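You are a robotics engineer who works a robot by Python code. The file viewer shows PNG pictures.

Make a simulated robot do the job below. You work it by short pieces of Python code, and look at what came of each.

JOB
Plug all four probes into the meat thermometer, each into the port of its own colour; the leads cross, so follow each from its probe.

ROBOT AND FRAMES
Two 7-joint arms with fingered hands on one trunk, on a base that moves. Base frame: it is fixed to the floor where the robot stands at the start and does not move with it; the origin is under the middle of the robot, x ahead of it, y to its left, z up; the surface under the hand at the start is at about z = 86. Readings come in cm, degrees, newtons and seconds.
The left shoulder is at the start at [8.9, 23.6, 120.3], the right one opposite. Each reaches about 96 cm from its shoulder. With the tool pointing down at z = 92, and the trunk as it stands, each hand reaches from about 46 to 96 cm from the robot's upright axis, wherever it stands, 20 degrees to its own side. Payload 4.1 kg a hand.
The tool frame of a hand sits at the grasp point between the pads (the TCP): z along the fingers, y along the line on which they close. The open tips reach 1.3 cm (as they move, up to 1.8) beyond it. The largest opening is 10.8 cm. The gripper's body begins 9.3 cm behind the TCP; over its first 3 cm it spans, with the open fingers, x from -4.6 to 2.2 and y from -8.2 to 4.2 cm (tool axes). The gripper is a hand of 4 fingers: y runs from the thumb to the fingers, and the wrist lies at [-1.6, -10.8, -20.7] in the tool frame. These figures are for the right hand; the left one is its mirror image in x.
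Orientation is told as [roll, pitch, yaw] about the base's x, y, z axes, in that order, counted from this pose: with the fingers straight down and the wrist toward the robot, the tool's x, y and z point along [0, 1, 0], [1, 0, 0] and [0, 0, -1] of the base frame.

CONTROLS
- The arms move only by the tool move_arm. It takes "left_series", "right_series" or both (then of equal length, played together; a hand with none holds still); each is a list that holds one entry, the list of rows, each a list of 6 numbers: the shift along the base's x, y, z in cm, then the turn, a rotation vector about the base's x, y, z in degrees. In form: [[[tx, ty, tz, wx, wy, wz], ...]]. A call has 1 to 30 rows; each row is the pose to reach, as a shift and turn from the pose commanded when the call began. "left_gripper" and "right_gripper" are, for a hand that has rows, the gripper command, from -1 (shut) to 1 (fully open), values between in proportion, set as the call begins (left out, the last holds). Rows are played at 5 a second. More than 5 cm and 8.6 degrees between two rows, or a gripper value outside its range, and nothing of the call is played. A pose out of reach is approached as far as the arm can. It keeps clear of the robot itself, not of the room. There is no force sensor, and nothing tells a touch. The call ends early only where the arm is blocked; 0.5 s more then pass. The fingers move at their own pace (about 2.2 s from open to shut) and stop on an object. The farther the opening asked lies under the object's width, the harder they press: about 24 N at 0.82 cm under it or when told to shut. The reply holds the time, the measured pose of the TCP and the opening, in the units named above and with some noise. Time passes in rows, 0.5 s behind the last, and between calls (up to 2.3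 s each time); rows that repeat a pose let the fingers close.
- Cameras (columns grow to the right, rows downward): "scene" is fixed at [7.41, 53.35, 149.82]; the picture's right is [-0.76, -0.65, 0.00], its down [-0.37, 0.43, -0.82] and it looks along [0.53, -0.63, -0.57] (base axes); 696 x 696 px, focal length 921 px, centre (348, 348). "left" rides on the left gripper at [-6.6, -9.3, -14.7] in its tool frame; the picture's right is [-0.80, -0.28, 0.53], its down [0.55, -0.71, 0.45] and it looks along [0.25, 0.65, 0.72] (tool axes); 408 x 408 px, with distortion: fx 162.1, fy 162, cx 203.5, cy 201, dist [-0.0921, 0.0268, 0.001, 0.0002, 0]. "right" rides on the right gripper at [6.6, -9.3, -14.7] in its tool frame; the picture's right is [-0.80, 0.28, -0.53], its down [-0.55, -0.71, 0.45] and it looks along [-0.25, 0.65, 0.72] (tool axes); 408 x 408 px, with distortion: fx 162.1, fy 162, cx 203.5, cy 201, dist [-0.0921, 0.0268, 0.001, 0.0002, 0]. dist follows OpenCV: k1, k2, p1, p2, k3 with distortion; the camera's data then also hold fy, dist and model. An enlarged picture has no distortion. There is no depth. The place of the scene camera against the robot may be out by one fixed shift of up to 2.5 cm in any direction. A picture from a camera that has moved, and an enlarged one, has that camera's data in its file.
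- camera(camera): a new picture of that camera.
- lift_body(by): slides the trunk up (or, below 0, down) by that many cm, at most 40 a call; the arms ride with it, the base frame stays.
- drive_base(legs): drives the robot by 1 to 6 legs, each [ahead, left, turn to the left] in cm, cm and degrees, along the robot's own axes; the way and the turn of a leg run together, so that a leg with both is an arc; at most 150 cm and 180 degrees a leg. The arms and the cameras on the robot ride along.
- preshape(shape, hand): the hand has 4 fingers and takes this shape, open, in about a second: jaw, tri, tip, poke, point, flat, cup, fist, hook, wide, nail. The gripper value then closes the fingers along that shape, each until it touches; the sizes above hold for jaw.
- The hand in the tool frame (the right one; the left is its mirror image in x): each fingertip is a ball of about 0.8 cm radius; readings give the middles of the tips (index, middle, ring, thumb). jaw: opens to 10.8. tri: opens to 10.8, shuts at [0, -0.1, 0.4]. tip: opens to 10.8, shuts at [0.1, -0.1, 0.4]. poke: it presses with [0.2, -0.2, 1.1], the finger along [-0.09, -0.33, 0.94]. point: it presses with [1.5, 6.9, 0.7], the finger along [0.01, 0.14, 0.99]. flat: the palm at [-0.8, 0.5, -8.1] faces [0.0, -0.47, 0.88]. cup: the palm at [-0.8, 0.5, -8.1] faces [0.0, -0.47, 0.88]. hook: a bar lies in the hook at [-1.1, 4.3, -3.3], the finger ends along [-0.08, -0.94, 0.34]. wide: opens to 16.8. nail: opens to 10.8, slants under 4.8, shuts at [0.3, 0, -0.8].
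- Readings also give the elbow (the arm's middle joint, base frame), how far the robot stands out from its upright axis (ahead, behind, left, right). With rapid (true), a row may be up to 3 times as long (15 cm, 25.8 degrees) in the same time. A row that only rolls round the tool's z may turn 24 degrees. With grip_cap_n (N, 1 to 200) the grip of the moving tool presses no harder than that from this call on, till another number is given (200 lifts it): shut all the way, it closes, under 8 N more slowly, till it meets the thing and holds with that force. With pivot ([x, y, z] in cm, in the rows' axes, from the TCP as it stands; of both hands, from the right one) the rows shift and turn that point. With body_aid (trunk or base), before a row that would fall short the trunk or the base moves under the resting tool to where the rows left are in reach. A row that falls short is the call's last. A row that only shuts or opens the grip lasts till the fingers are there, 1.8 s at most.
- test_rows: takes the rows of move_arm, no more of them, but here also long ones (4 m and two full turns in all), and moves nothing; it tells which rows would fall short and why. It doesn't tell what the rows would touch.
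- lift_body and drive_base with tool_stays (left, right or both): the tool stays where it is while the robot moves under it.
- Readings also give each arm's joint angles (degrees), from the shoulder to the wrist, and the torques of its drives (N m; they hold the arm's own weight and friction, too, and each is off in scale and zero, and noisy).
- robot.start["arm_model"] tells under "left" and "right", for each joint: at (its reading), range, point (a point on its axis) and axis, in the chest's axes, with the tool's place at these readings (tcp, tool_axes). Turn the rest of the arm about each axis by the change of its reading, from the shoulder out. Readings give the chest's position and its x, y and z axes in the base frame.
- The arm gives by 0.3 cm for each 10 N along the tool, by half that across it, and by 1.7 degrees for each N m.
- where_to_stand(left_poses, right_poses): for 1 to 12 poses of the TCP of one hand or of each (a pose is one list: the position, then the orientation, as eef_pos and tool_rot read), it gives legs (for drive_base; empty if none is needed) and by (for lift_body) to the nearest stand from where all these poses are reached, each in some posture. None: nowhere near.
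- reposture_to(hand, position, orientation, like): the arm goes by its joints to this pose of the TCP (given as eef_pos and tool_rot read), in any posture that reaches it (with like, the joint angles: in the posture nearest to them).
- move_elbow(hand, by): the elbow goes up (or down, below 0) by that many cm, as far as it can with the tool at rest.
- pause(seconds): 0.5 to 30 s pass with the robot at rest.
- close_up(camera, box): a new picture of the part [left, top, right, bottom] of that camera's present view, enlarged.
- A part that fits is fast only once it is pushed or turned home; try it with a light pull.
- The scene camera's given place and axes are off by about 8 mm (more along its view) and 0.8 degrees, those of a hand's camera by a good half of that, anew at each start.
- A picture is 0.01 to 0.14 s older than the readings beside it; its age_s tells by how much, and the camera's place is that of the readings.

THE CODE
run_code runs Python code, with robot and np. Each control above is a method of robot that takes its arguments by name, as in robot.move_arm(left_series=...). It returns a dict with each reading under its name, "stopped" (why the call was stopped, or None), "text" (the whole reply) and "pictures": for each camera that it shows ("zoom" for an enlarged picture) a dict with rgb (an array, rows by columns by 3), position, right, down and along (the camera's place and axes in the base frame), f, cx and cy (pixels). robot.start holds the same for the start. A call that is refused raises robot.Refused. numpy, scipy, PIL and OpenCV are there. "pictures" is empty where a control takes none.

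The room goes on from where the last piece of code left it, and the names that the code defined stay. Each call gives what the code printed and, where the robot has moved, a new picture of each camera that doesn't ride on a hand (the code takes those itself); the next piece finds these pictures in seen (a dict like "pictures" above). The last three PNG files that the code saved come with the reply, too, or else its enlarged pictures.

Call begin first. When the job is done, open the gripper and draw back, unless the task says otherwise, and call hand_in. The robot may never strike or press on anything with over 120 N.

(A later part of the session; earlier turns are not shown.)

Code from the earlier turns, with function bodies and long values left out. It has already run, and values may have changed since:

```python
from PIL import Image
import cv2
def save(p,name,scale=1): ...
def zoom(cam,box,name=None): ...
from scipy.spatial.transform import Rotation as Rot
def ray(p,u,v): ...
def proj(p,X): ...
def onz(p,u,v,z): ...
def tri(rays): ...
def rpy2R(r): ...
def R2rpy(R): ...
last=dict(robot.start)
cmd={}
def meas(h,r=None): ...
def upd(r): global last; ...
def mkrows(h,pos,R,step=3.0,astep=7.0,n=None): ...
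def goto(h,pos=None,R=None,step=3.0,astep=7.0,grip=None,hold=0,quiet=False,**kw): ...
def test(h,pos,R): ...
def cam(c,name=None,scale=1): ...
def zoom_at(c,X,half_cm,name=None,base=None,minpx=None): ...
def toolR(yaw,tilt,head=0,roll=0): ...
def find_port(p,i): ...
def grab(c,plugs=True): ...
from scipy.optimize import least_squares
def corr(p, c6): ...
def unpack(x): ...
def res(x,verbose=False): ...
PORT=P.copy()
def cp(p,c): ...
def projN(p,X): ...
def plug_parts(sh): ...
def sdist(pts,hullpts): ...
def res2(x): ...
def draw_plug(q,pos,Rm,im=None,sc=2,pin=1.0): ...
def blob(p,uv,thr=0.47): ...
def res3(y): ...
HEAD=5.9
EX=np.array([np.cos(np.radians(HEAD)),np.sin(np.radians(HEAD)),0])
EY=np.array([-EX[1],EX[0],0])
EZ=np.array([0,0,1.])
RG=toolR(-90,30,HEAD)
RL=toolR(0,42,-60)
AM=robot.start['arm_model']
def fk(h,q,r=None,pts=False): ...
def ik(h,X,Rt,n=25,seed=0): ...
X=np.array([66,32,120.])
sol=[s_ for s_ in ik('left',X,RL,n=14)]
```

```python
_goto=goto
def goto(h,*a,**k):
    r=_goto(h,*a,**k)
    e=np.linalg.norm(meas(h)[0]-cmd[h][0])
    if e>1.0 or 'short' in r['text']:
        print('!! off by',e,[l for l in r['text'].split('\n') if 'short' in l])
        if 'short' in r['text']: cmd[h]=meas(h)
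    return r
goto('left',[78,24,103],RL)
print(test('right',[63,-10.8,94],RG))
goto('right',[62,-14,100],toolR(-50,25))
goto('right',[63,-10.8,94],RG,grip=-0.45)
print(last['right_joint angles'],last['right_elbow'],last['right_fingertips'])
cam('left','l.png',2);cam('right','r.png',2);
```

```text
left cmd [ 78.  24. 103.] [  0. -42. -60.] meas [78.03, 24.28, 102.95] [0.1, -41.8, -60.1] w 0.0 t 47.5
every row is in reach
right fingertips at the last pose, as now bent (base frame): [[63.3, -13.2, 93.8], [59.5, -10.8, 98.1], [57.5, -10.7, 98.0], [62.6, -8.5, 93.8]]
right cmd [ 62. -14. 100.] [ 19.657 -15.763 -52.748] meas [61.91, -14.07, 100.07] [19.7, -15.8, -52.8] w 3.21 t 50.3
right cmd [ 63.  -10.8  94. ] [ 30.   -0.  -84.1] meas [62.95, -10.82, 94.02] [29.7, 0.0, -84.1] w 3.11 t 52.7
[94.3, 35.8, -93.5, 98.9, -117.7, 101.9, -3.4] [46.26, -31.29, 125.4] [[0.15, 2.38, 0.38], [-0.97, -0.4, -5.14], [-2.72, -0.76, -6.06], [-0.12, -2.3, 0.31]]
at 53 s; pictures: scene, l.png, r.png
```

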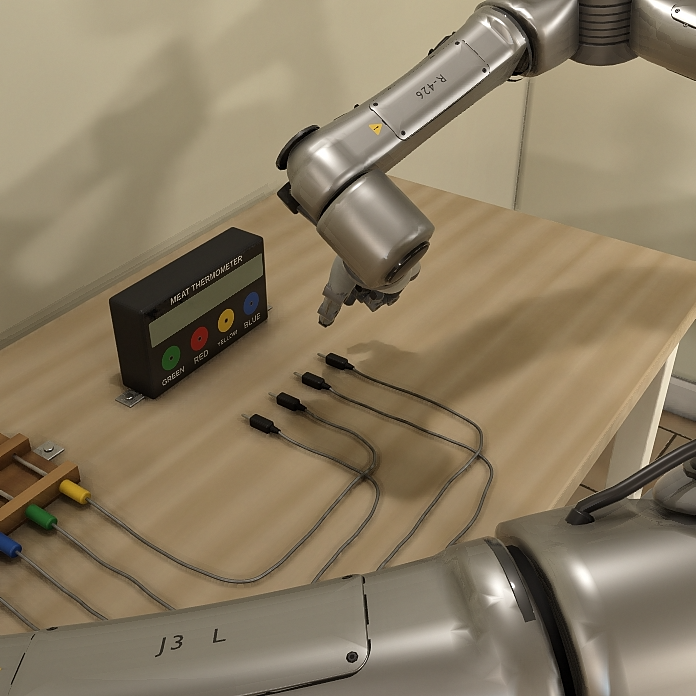

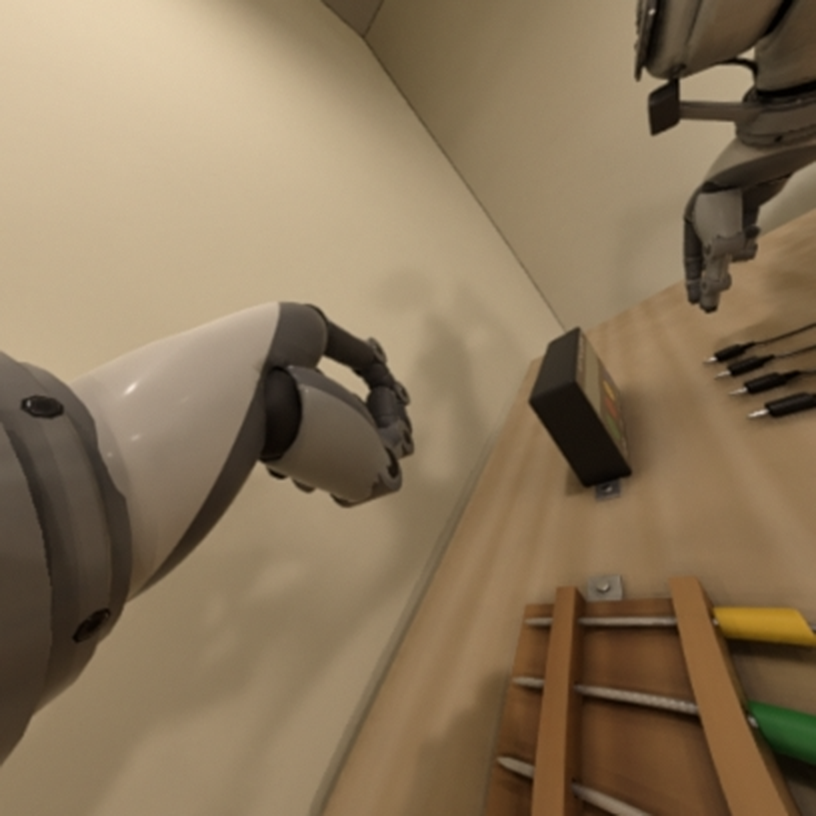

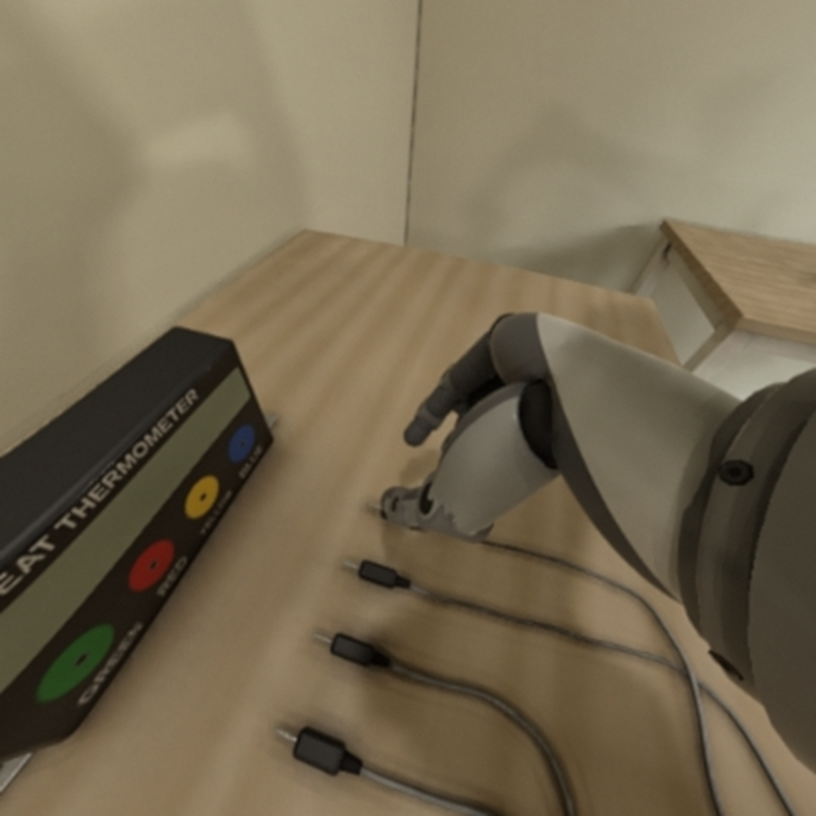

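```python
CAML=np.array([-6.6,-9.3,-14.7])
def left_cam_to(cpos,R,**k): return goto('left',np.array(cpos)-R@CAML,R,**k)
c=cmd['left'][0]+RL@CAML;print(c)
RL=toolR(0,42,-72)
left_cam_to([63,38,106],RL)
PLUG=np.array([[61.9,2.62,86.15],[62.38,-1.86,86.15],[62.85,-6.35,86.15],[63.32,-10.82,86.15]])
MID=np.array([0.05,-0.05,0.35])
def settle(h,X,R,tol=0.04,n=3,**k):
    # close the loop on the measured pose
    off=np.zeros(3);Ro=R
    goto(h,X,R,quiet=True,**k)
    for _ in range(n):
        p,Rm=meas(h);e=X-p
        if np.abs(e).max()<tol: break
        if np.linalg.norm(e)>0.8: print('large error',e);break
        goto(h,cmd[h][0]+e,R,quiet=True)
    print(h,'want',X,'meas',meas(h)[0],last[h+'_tool_rot'],'cmd',cmd[h][0],'w',last[h+'_gripper_width'],'t',last['time_s'])
def tips(h='right'):
    p,Rm=meas(h);return np.array(last[h+'_fingertips'])[[0,3]]@Rm.T+p
def look(X,half=3.0,cams=('left','right','scene'),name='m.png',size=640,marks=None):
    out={};ims=[]
    for c in cams:
        b=cam(c);N=b['rgb'].shape[0]
        bb=cp(b,c);uv=proj(bb,X);dist=np.linalg.norm(np.array(X)-b['position'])
        h=min(max(half*b['f']/dist,N/20),N/2-1)
        u=np.clip(uv[0],h,N-h);v=np.clip(uv[1],h,N-h)
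        p=cp(zoom(c,[float(u-h),float(v-h),float(u+h),float(v+h)]),c);out[c]=p
        sc=size/N;im=cv2.resize(p['rgb'],(size,size),interpolation=cv2.INTER_CUBIC)
        if marks is not None:
            for uv in projN(p,np.atleast_2d(marks)):
                cv2.circle(im,tuple(np.round(((uv+.5)*sc-.5)*16).astype(int).tolist()),40,(0,255,255),1,cv2.LINE_AA,4)
        p['sc']=sc;ims.append(im)
    Image.fromarray(np.hstack(ims)).save(name)
    return out
G=PLUG[3]-0.25*EX;G[2]=86.45
goto('right',G-RG@MID+[0,0,3],RG,grip=-0.55)
settle('right',G-RG@MID+[0,0,0.5],RG,step=1.0)
print(tips(),G)
o=look(PLUG[3],marks=np.vstack([tips(),PLUG[3]+2.6*EX]))
```

```text
[ 63.91   35.204 107.701]
left cmd [ 74.452  24.112 101.299] [  0. -42. -72.] meas [74.39, 24.06, 101.33] [0.0, -41.9, -71.9] w 0.0 t 54.4
right cmd [ 62.859 -10.918  89.728] [ 30.   -0.  -84.1] meas [62.96, -11.06, 89.94] [29.7, -0.1, -84.2] w 2.45 t 55.3
right want [ 62.859 -10.918  87.228] meas [ 62.86 -10.95  87.29] [30.1, 0.4, -84.3] cmd [ 62.967 -10.831  86.702] w 2.66 t 58.4
[[ 63.267 -12.907  86.993]
 [ 62.726  -8.922  87.066]] [ 63.071 -10.846  86.45 ]
at 58 s; pictures: scene, m.png
```

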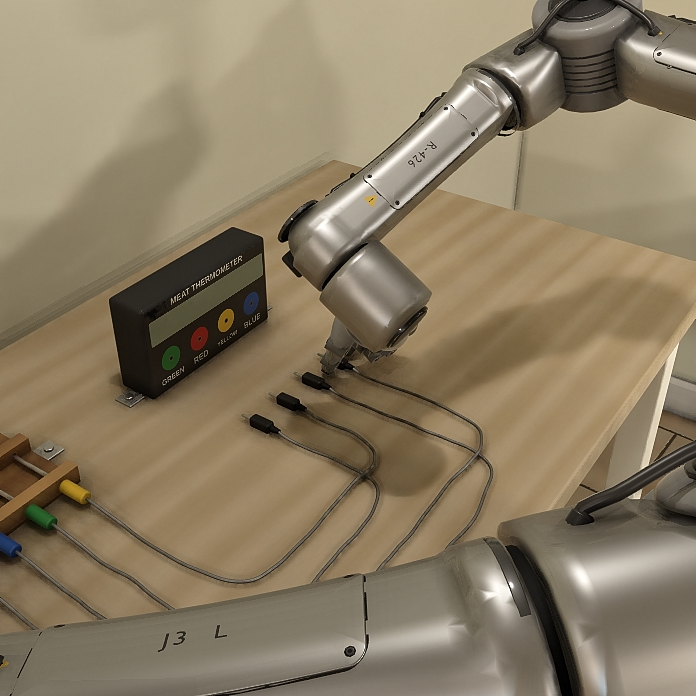

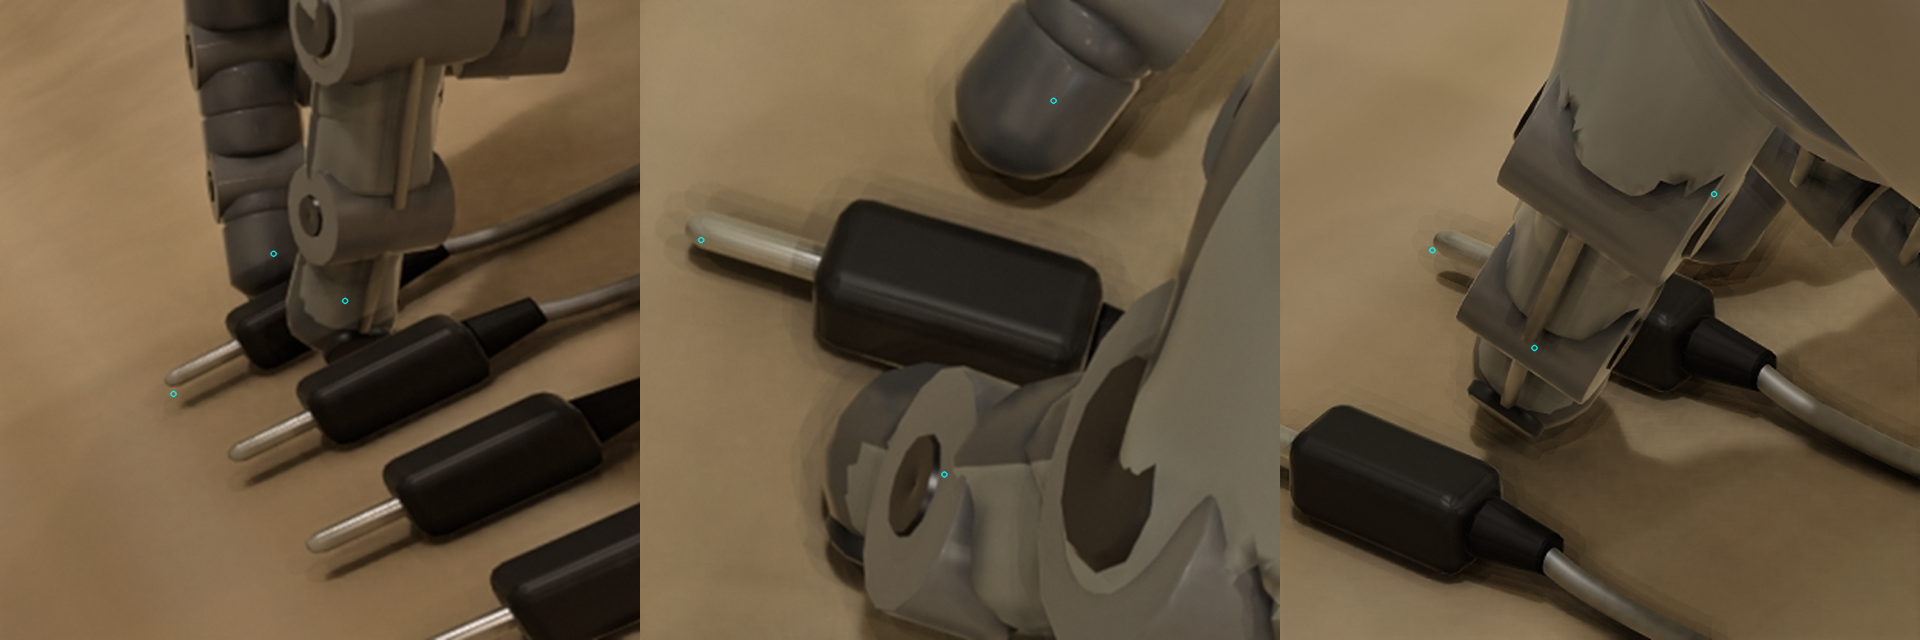

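```python
def tri_m(o,pts,size=640):
    rs=[]
    for j,(c,p) in enumerate(o.items()):
        if pts[j] is None: continue
        u,v=pts[j];u-=size*j
        rs.append(ray(p,(u+.5)/p['sc']-.5,(v+.5)/p['sc']-.5))
    return tri(rs)
print('pin',tri_m(o,[(165,381),(686,227),(1433,237)]))
print('shadow',tri_m(o,[(186,403),(689,250),(1440,274)]))
print(last['right_joint torques'],last['right_fingertips'])
for dz in (0.2,0.2,0.2,0.2,0.2):
    goto('right',cmd['right'][0]+[0,0,dz]);print(last['right_joint torques'],last['right_fingertips'][0],last['right_fingertips'][3])
o=look(tips().mean(0),half=2.5,marks=tips())
```

```text
pin (array([ 65.921, -10.502,  86.432]), array([0.04 , 0.09 , 0.081]))
shadow (array([ 65.892, -10.581,  85.833]), array([0.083, 0.159, 0.087]))
[14.7, 4.58, 5.13, 2.1, 1.52, 0.23, -0.49] [[0.04, 1.99, 0.35], [-0.97, -0.4, -5.14], [-2.74, -0.8, -5.91], [-0.06, -2.03, 0.24]]
right cmd [ 62.967 -10.831  86.902] [ 30.   -0.  -84.1] meas [62.76, -11.03, 87.22] [29.9, 0.2, -84.3] w 2.35 t 59.1
[20.43, 5.7, 7.64, 0.51, 0.28, 0.15, -0.12] [0.11, 1.51, 0.28] [-0.12, -1.53, 0.07]
right cmd [ 62.967 -10.831  87.102] [ 30.   -0.  -84.1] meas [62.76, -10.95, 87.38] [29.9, 0.1, -84.3] w 2.33 t 59.9
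[19.54, 4.28, 7.83, 0.56, 0.42, 0.0, -0.12] [-0.04, 2.09, 0.49] [-0.06, -2.09, 0.46]
right cmd [ 62.967 -10.831  87.302] [ 30.   -0.  -84.1] meas [62.74, -10.92, 87.6] [29.8, -0.1, -84.1] w 2.44 t 60.6
[21.54, 5.54, 8.18, 0.18, 0.01, 0.67, 0.06] [-0.01, 1.96, 0.49] [-0.15, -2.52, 0.36]
right cmd [ 62.967 -10.831  87.502] [ 30.   -0.  -84.1] meas [62.76, -10.99, 87.69] [29.8, -0.1, -84.1] w 2.21 t 61.3
[22.45, 6.02, 8.69, -0.3, -0.05, 0.83, 0.07] [-0.01, 1.96, 0.49] [-0.05, -2.13, 0.4]
right cmd [ 62.967 -10.831  87.702] [ 30.   -0.  -84.1] meas [62.79, -10.97, 87.8] [29.8, -0.1, -84.1] w 2.2 t 62.0
[22.4, 6.0, 8.63, -0.17, 0.02, 0.81, 0.02] [-0.01, 1.96, 0.49] [-0.05, -2.13, 0.4]
at 62 s; pictures: scene, m.png
```

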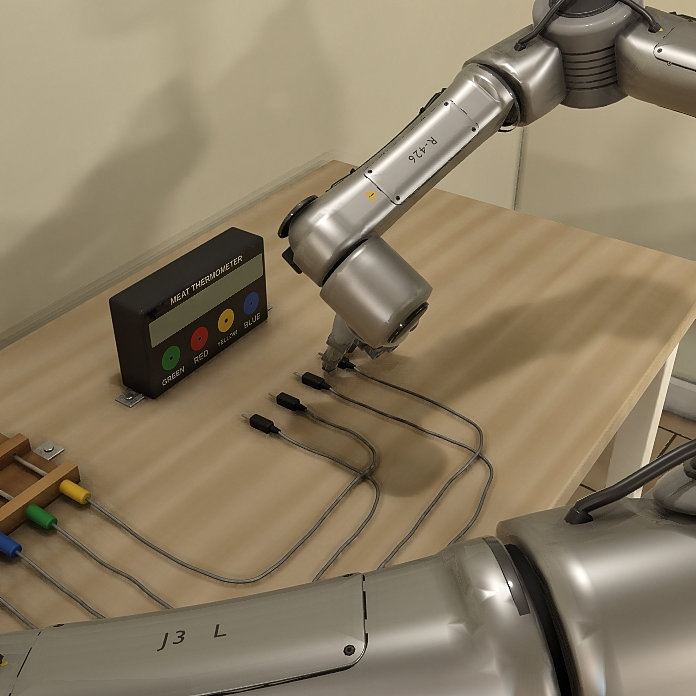

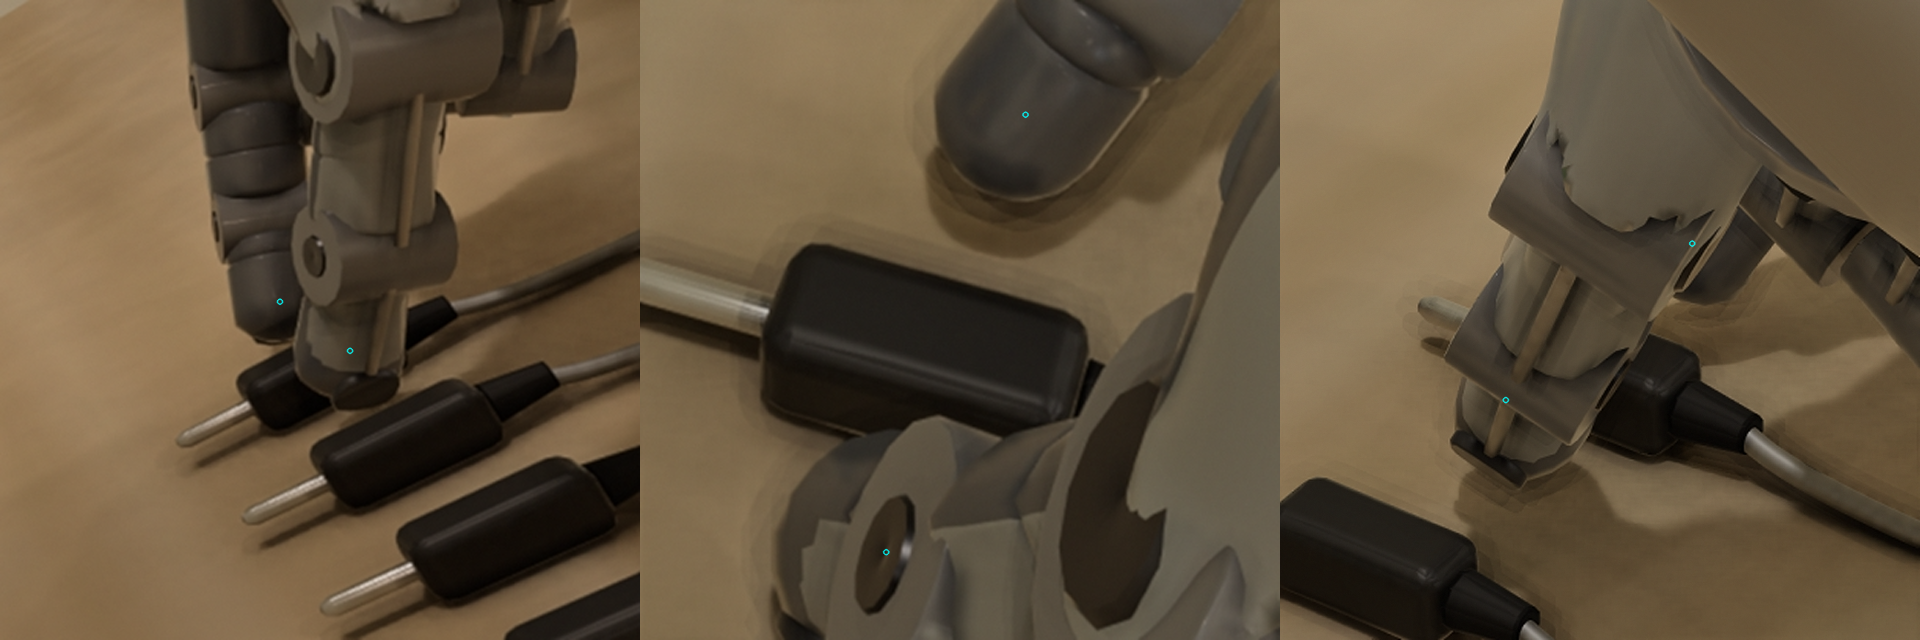

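```python
goto('right',[62.8,-10.9,95],RG)
goto('right',[64,-6,104],toolR(-45,15))
goto('right',[67,2,105],toolR(0,0,HEAD))
print(last['right_joint angles'])
pics=[]
for sh in ('tip','nail'):
    upd(robot.preshape(shape=sh,hand='right'))
    goto('right',grip=-0.77,hold=8);print(sh,last['right_fingertips'])
    p,Rm=meas('right')
    grid=np.array([[0,y,z] for y in (-2,-1,0,1,2) for z in (-2,-1,0,1,2)])@Rm.T+p
    o=look(p,half=3,cams=('left',),name=sh+'.png',size=816,marks=np.vstack([tips(),grid]))
```

```text
right cmd [ 62.8 -10.9  95. ] [ 30.   -0.  -84.1] meas [62.69, -11.15, 95.34] [29.8, 0.0, -84.2] w 2.2 t 62.9
right cmd [ 64.  -6. 104.] [ 10.729 -10.545 -45.993] meas [63.88, -6.14, 103.98] [10.6, -10.7, -45.9] w 2.2 t 64.8
right cmd [ 67.   2. 105.] [0.  0.  5.9] meas [67.02, 1.8, 105.25] [0.0, -0.2, 6.1] w 2.2 t 66.9
[104.3, 39.7, -87.9, 86.9, -105.0, 65.8, -110.5]
right cmd [ 67.   2. 105.] [0.  0.  5.9] meas [67.01, 1.8, 105.24] [0.1, -0.3, 6.0] w 1.2 t 72.0
tip [[0.1, 1.21, 0.34], [-0.92, -0.36, -4.97], [-2.79, -0.82, -5.95], [0.12, -1.51, 0.27]]
right cmd [ 67.   2. 105.] [0.  0.  5.9] meas [67.01, 1.8, 105.24] [0.1, -0.3, 6.0] w 1.33 t 76.7
nail [[0.26, 1.35, -0.86], [-0.97, -0.36, -5.05], [-2.79, -0.82, -5.95], [0.14, -1.37, -0.86]]
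at 77 s; pictures: scene, tip.png, nail.png
```

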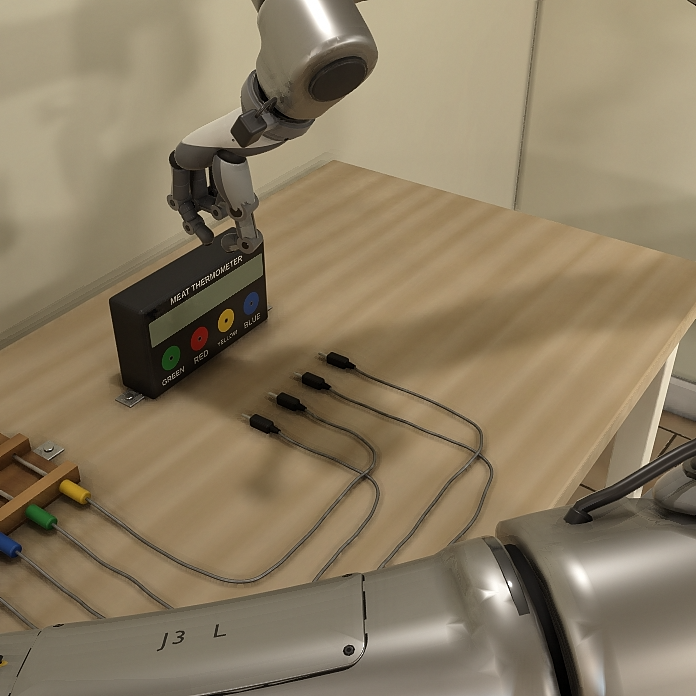

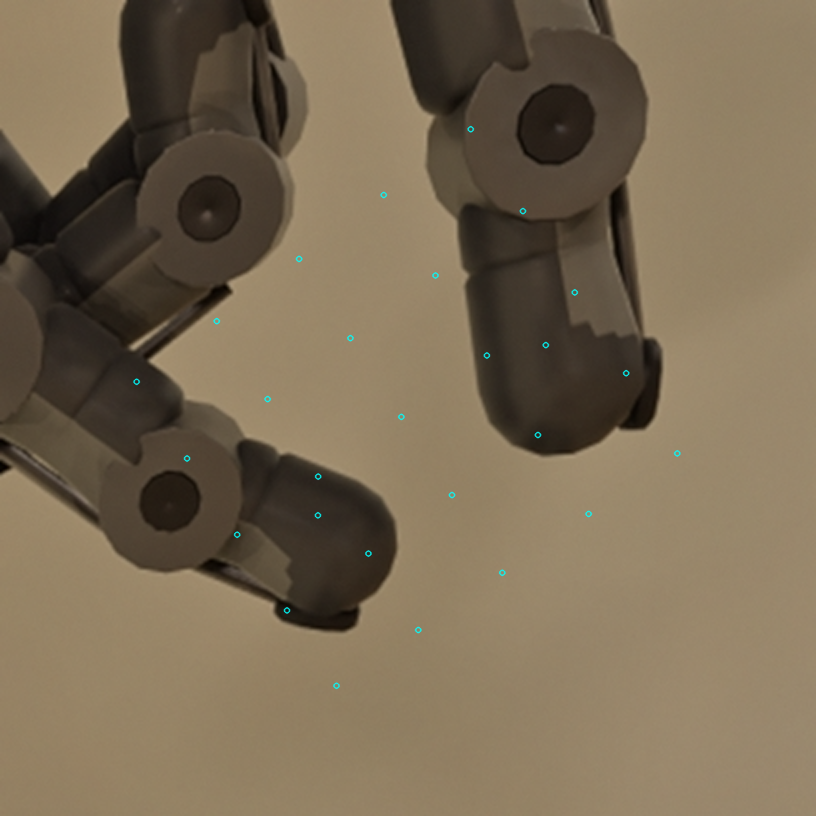

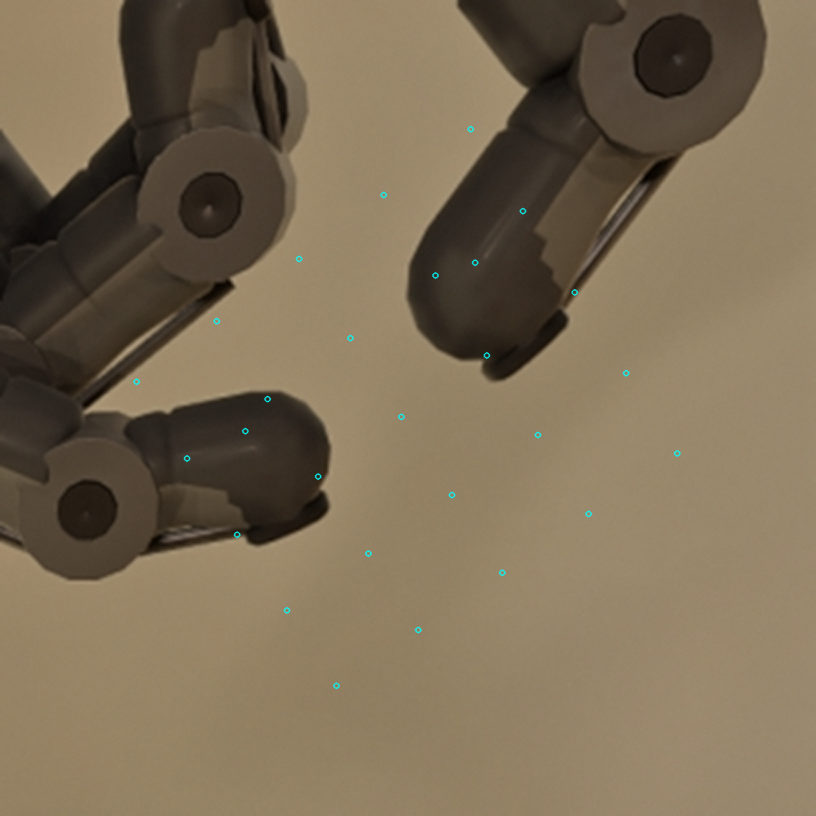

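```python
upd(robot.preshape(shape='tip',hand='right'))
goto('right',[64,-6,104],toolR(-45,15),grip=-0.55)
PLUG[:,2]=86.45;PLUG[:,1]+=0.05
MID=np.array([0.1,-0.1,0.55])
def pick_xy(Pc,R,back=0.3,ax=None):
    ax=EX if ax is None else ax
    T=Pc-back*ax-R@MID;T[2]=0;return T
T=pick_xy(PLUG[3],RG)
goto('right',T+[0,0,93],RG)
goto('right',T+[0,0,89.5],RG,step=1.5)
settle('right',T+[0,0,88.1],RG,step=1.0,tol=0.06)
tq0=np.array(last['right_joint torques']);print(tq0)
off=cmd['right'][0]-meas('right')[0]
goto('right',T+[0,0,87.3]+off,RG,step=0.4);print(last['right_joint torques'],last['right_fingertips'])
o=look(PLUG[3],marks=tips())
```

```text
right cmd [ 64.  -6. 104.] [ 10.729 -10.545 -45.993] meas [63.97, -6.16, 104.14] [10.9, -10.7, -46.1] w 2.47 t 79.7
right cmd [ 62.672 -10.937  93.   ] [ 30.   -0.  -84.1] meas [62.56, -10.94, 93.15] [30.2, -0.1, -83.9] w 2.43 t 81.6
right cmd [ 62.672 -10.937  89.5  ] [ 30.   -0.  -84.1] meas [62.6, -11.08, 89.58] [30.1, -0.2, -83.8] w 2.43 t 82.7
right want [ 62.672 -10.937  88.1  ] meas [ 62.66 -10.89  88.16] [30.1, -0.2, -83.8] cmd [ 62.719 -10.85   87.98 ] w 2.43 t 85.4
[22.15  6.9   8.72 -0.22  0.    0.81  0.04]
right cmd [ 62.731 -10.897  87.12 ] [ 30.   -0.  -84.1] meas [62.52, -11.12, 87.4] [30.2, -0.1, -83.8] w 2.46 t 86.5
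[19.35, 5.86, 7.45, -0.19, 0.28, 0.5, -0.08] [[-0.03, 1.9, 0.42], [-0.96, -0.38, -5.1], [-2.6, -0.69, -6.01], [-0.16, -2.13, 0.3]]
at 86 s; pictures: scene, m.png
```

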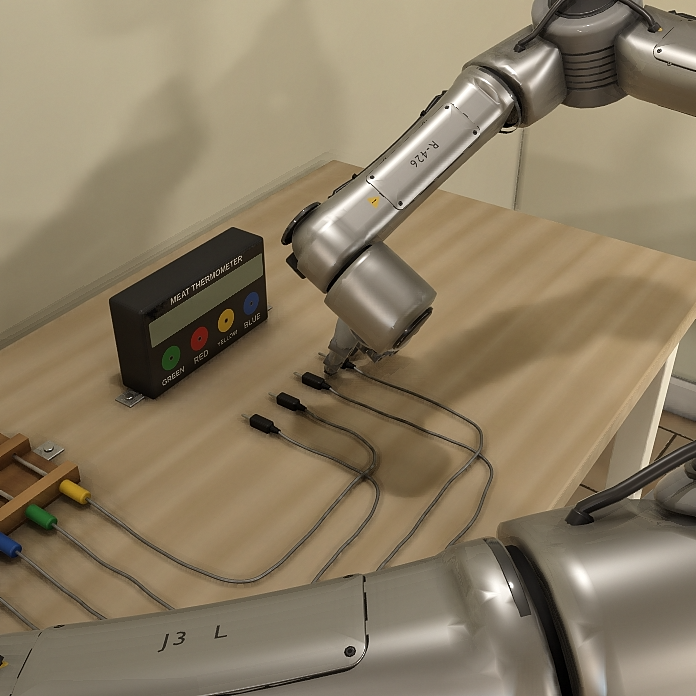

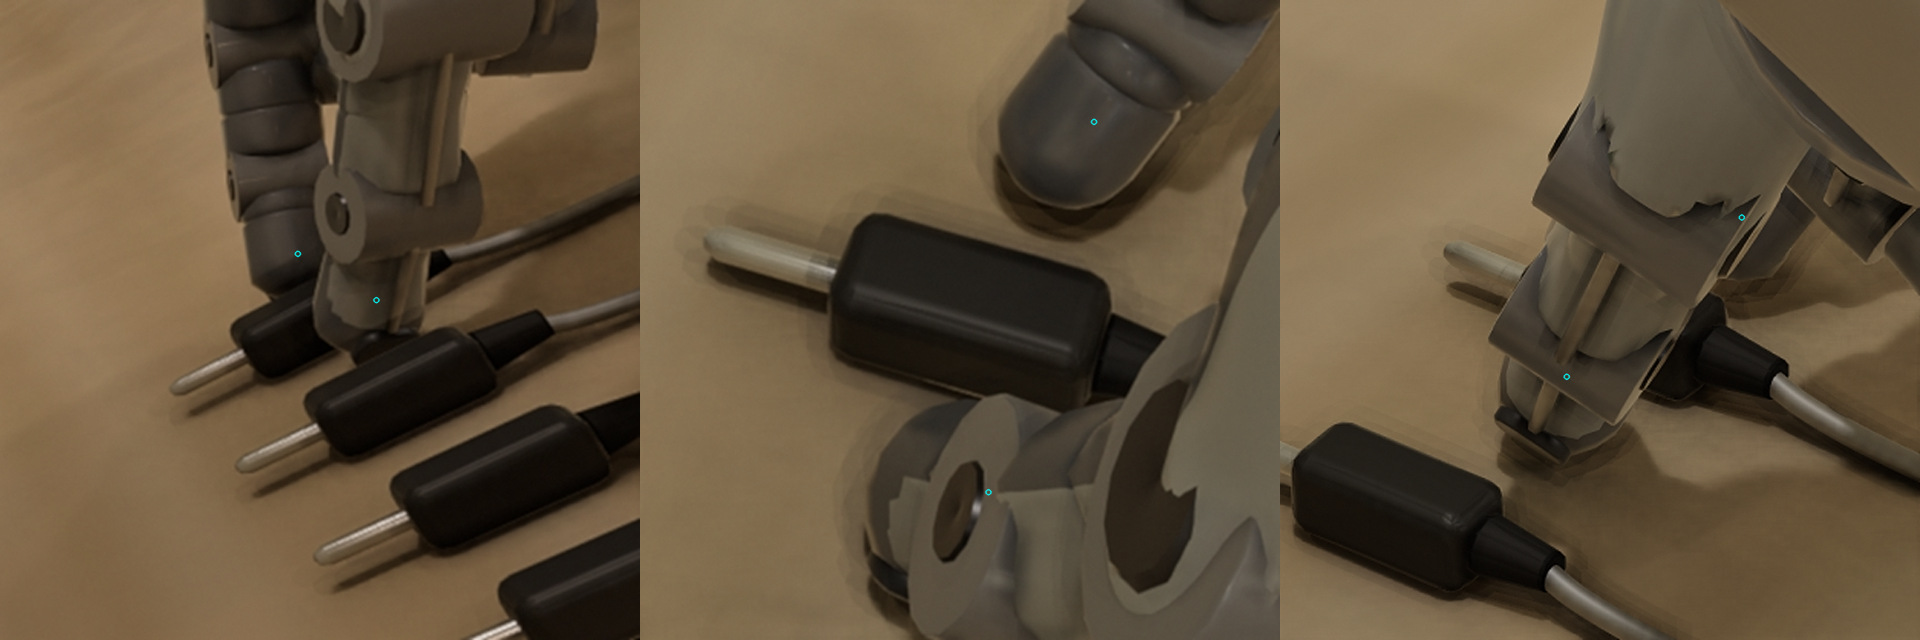

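```python
goto('right',cmd['right'][0]+0.08*EX+0.1*EY,grip=-1,hold=6,grip_cap_n=12);print(last['right_joint torques'],last['right_fingertips'])
o=look(PLUG[3],name='m1.png')
goto('right',cmd['right'][0]+[0,0,2.0],step=0.5);print(last['right_joint torques'],last['right_fingertips'])
o=look(PLUG[3]+[0,0,1.8],name='m2.png')
```

```text
right cmd [ 62.8  -10.79  87.12] [ 30.   -0.  -84.1] meas [62.66, -10.86, 87.34] [30.1, -0.1, -84.4] w 0.94 t 88.4
[21.54, 5.65, 8.15, 0.02, 0.06, 0.65, 0.03] [[0.1, 1.0, 0.38], [-0.92, -0.34, -5.9], [-2.7, -0.73, -6.86], [0.01, -1.39, 0.28]]
right cmd [ 62.8  -10.79  89.12] [ 30.   -0.  -84.1] meas [62.67, -10.92, 89.29] [30.1, -0.2, -84.3] w 0.86 t 89.7
[22.39, 6.6, 8.66, -0.55, -0.09, 0.77, 0.09] [[0.1, 1.0, 0.38], [-0.86, -0.23, -6.26], [-2.72, -0.49, -6.91], [0.01, -1.39, 0.28]]
at 90 s; pictures: scene, m1.png, m2.png
```

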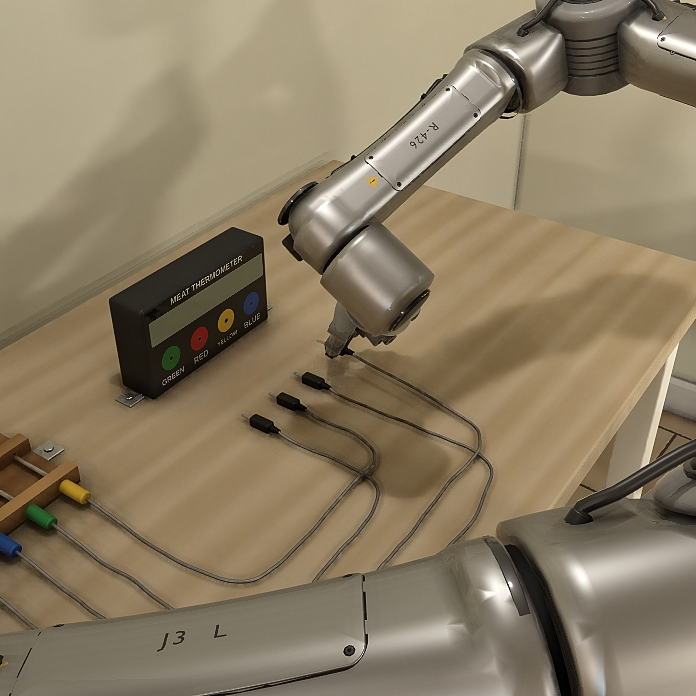

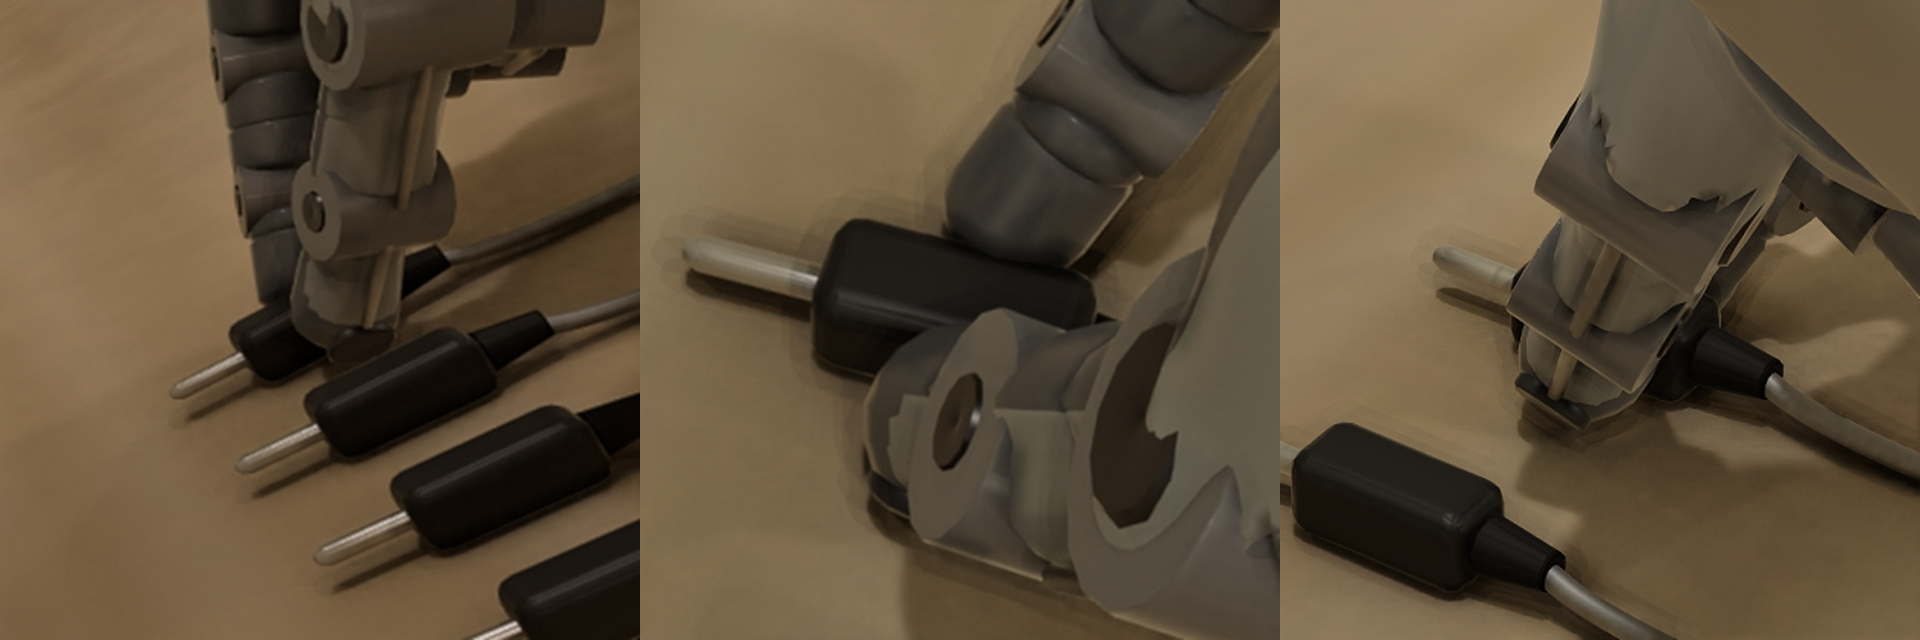

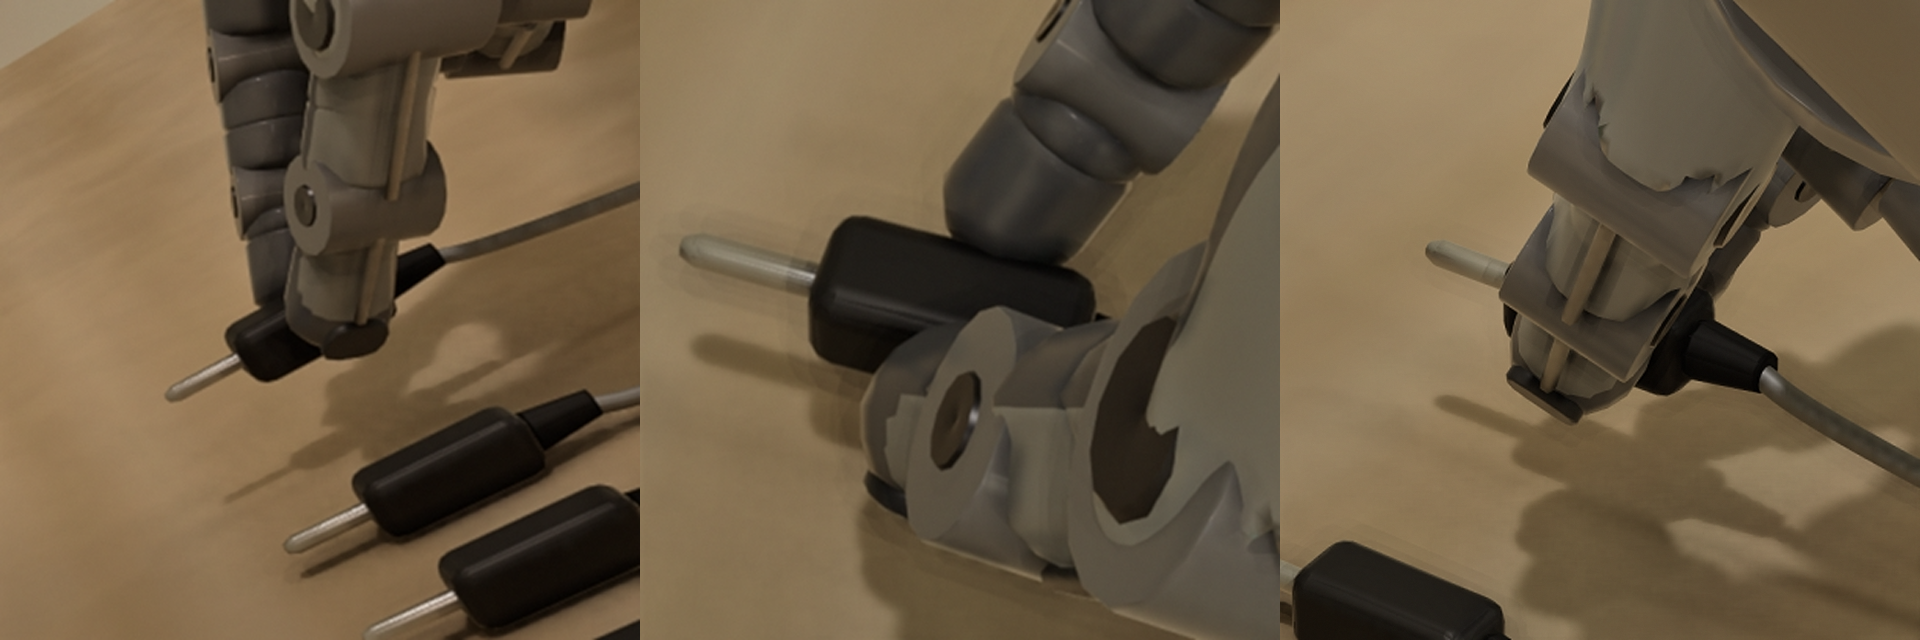

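```python
X,e=tri_m(o,[(165,397),(679,247),(1425,247)]);p,Rm=meas('right');PIN=Rm.T@(X-p);print(X,e,PIN)
goto('right',cmd['right'][0]+[0,0,-1.4],step=0.7)
goto('right',grip=-1,hold=4,grip_cap_n=20);print(last['right_fingertips'])
o=look(PLUG[3]+[0,0,0.4],name='m1.png')
goto('right',cmd['right'][0]+[0,0,3.0],step=1.0)
T=PORT[3]-1.5*EX-RG@PIN
settle('right',T,RG,step=1.0,tol=0.06)
p,Rm=meas('right')
o=look(PORT[3]-1.5*EX,name='m2.png',marks=np.array([PORT[3],p+Rm@PIN]))
```

```text
[ 65.966 -10.343  88.373] [0.035 0.087 0.094] [ 2.427 -0.25   2.466]
right cmd [ 62.8  -10.79  87.72] [ 30.   -0.  -84.1] meas [62.52, -10.98, 88.07] [30.1, -0.1, -84.4] w 0.86 t 90.8
right cmd [ 62.8  -10.79  87.72] [ 30.   -0.  -84.1] meas [62.52, -10.98, 88.08] [30.1, -0.1, -84.4] w 0.73 t 92.3
[[0.16, 0.91, 0.36], [-0.89, -0.2, -6.32], [-2.68, -0.42, -7.08], [0.01, -1.39, 0.28]]
right cmd [ 62.8  -10.79  90.72] [ 30.   -0.  -84.1] meas [62.63, -10.92, 90.95] [30.1, -0.1, -84.4] w 0.73 t 93.5
right want [ 70.696 -10.319  90.596] meas [ 70.87 -10.48  90.66] [30.1, -0.1, -84.4] cmd [ 70.922 -10.248  90.295] w 0.73 t 97.7
at 98 s; pictures: scene, m1.png, m2.png
```

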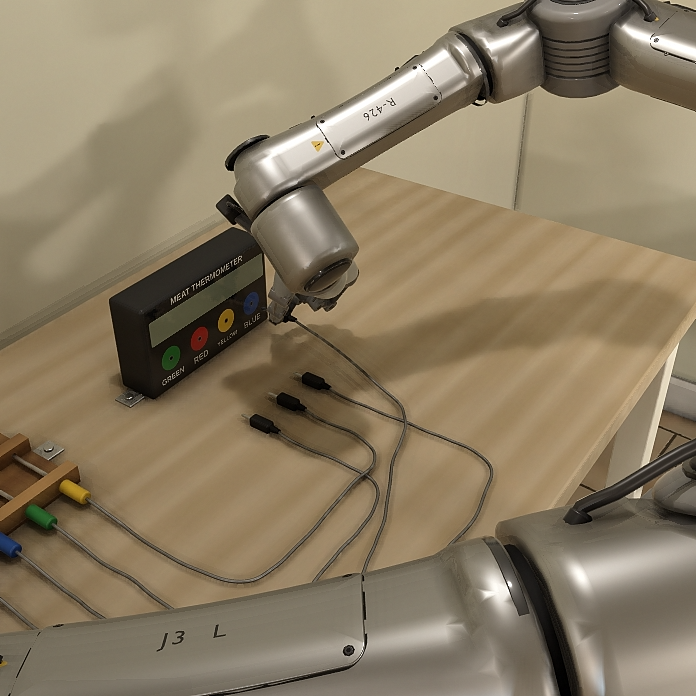

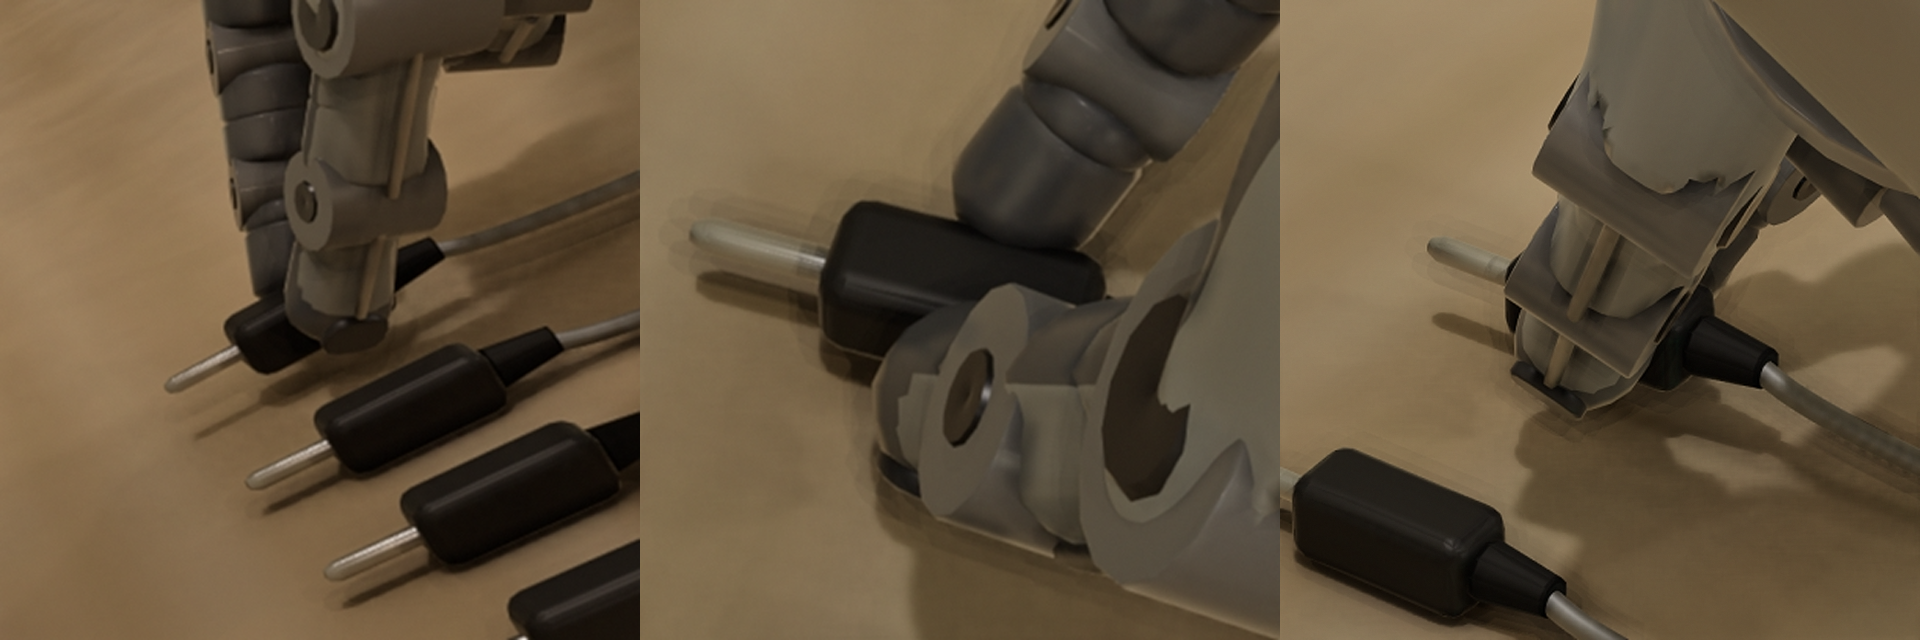

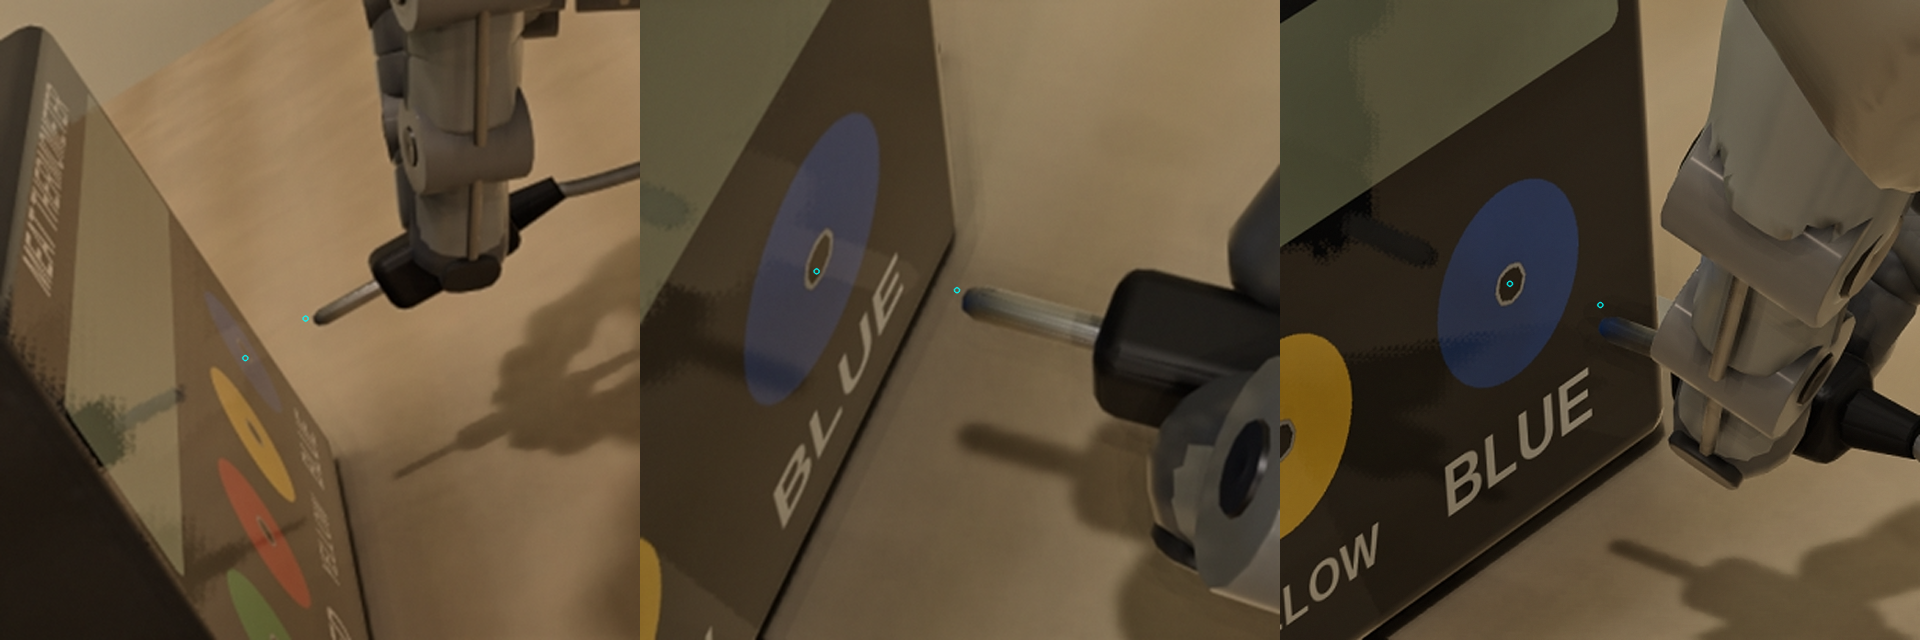

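```python
E3=np.array([EX,EY,EZ])
def anchor(p,X,uv):
    q=dict(p);e=np.array(uv)-projN(p,[X])[0];q['cx']=p['cx']+e[0];q['cy']=p['cy']+e[1];return q
def rel(o,i,pins,holes,size=640):
    rs=[]
    for j,(c,p) in enumerate(o.items()):
        if pins[j] is None: continue
        f=lambda a:np.array([(a[0]-size*j+.5)/p['sc']-.5,(a[1]+.5)/p['sc']-.5])
        q=anchor(p,PORT[i],f(holes[j])) if holes[j] is not None else p
        rs.append(ray(q,*f(pins[j])))
    X,e=tri(rs);return X,E3@(X-PORT[i]),e
X,d,e=rel(o,3,[(322,316),(975,302),(1610,329)],[(243,354),(819,258),(1510,284)]);print(X,d,e)
X2,d2,e=rel(o,3,[(322,316),(975,302),None],[(243,354),(819,258),None]);print(X2,d2,e)
p,Rm=meas('right');PIN=Rm.T@(X-p);print(PIN)
def pinrel(i):
    p,Rm=meas('right');return E3@(p+Rm@PIN-PORT[i])
def servo(i,dist,n=6,tol=0.04,gain=0.7):
    for k in range(n):
        d=pinrel(i);err=np.array([-dist,0,0])-d
        if np.abs(err[1:]).max()<tol and abs(err[0])<0.12: break
        g=np.array([1 if abs(err[0])>0.3 else gain,gain,gain])
        goto('right',cmd['right'][0]+E3.T@(err*g),step=0.4,quiet=True)
        print(k,'pin',pinrel(i),'cmd-meas',E3@(cmd['right'][0]-meas('right')[0]),last['right_tool_rot'],last['chest position'])
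servo(3,0.7)
```

```text
[73.909 -9.811 89.567] [-1.586 -0.075 -0.107] [0.043 0.052 0.025]
[73.91  -9.81  89.585] [-1.585 -0.074 -0.089] [0.046 0.046]
[ 2.125 -0.371  2.494]
0 pin [-0.82   0.238 -0.137] cmd-meas [ 0.196 -0.035 -0.26 ] [30.1, -0.1, -84.4] [0.64, 0.12, 118.25]
1 pin [-0.616 -0.215 -0.127] cmd-meas [ 0.076  0.252 -0.175] [30.1, -0.1, -84.4] [0.64, 0.11, 118.25]
2 pin [-0.654 -0.    -0.037] cmd-meas [ 0.055  0.188 -0.176] [30.1, -0.1, -84.4] [0.64, 0.12, 118.25]
at 100 s; pictures: scene
```

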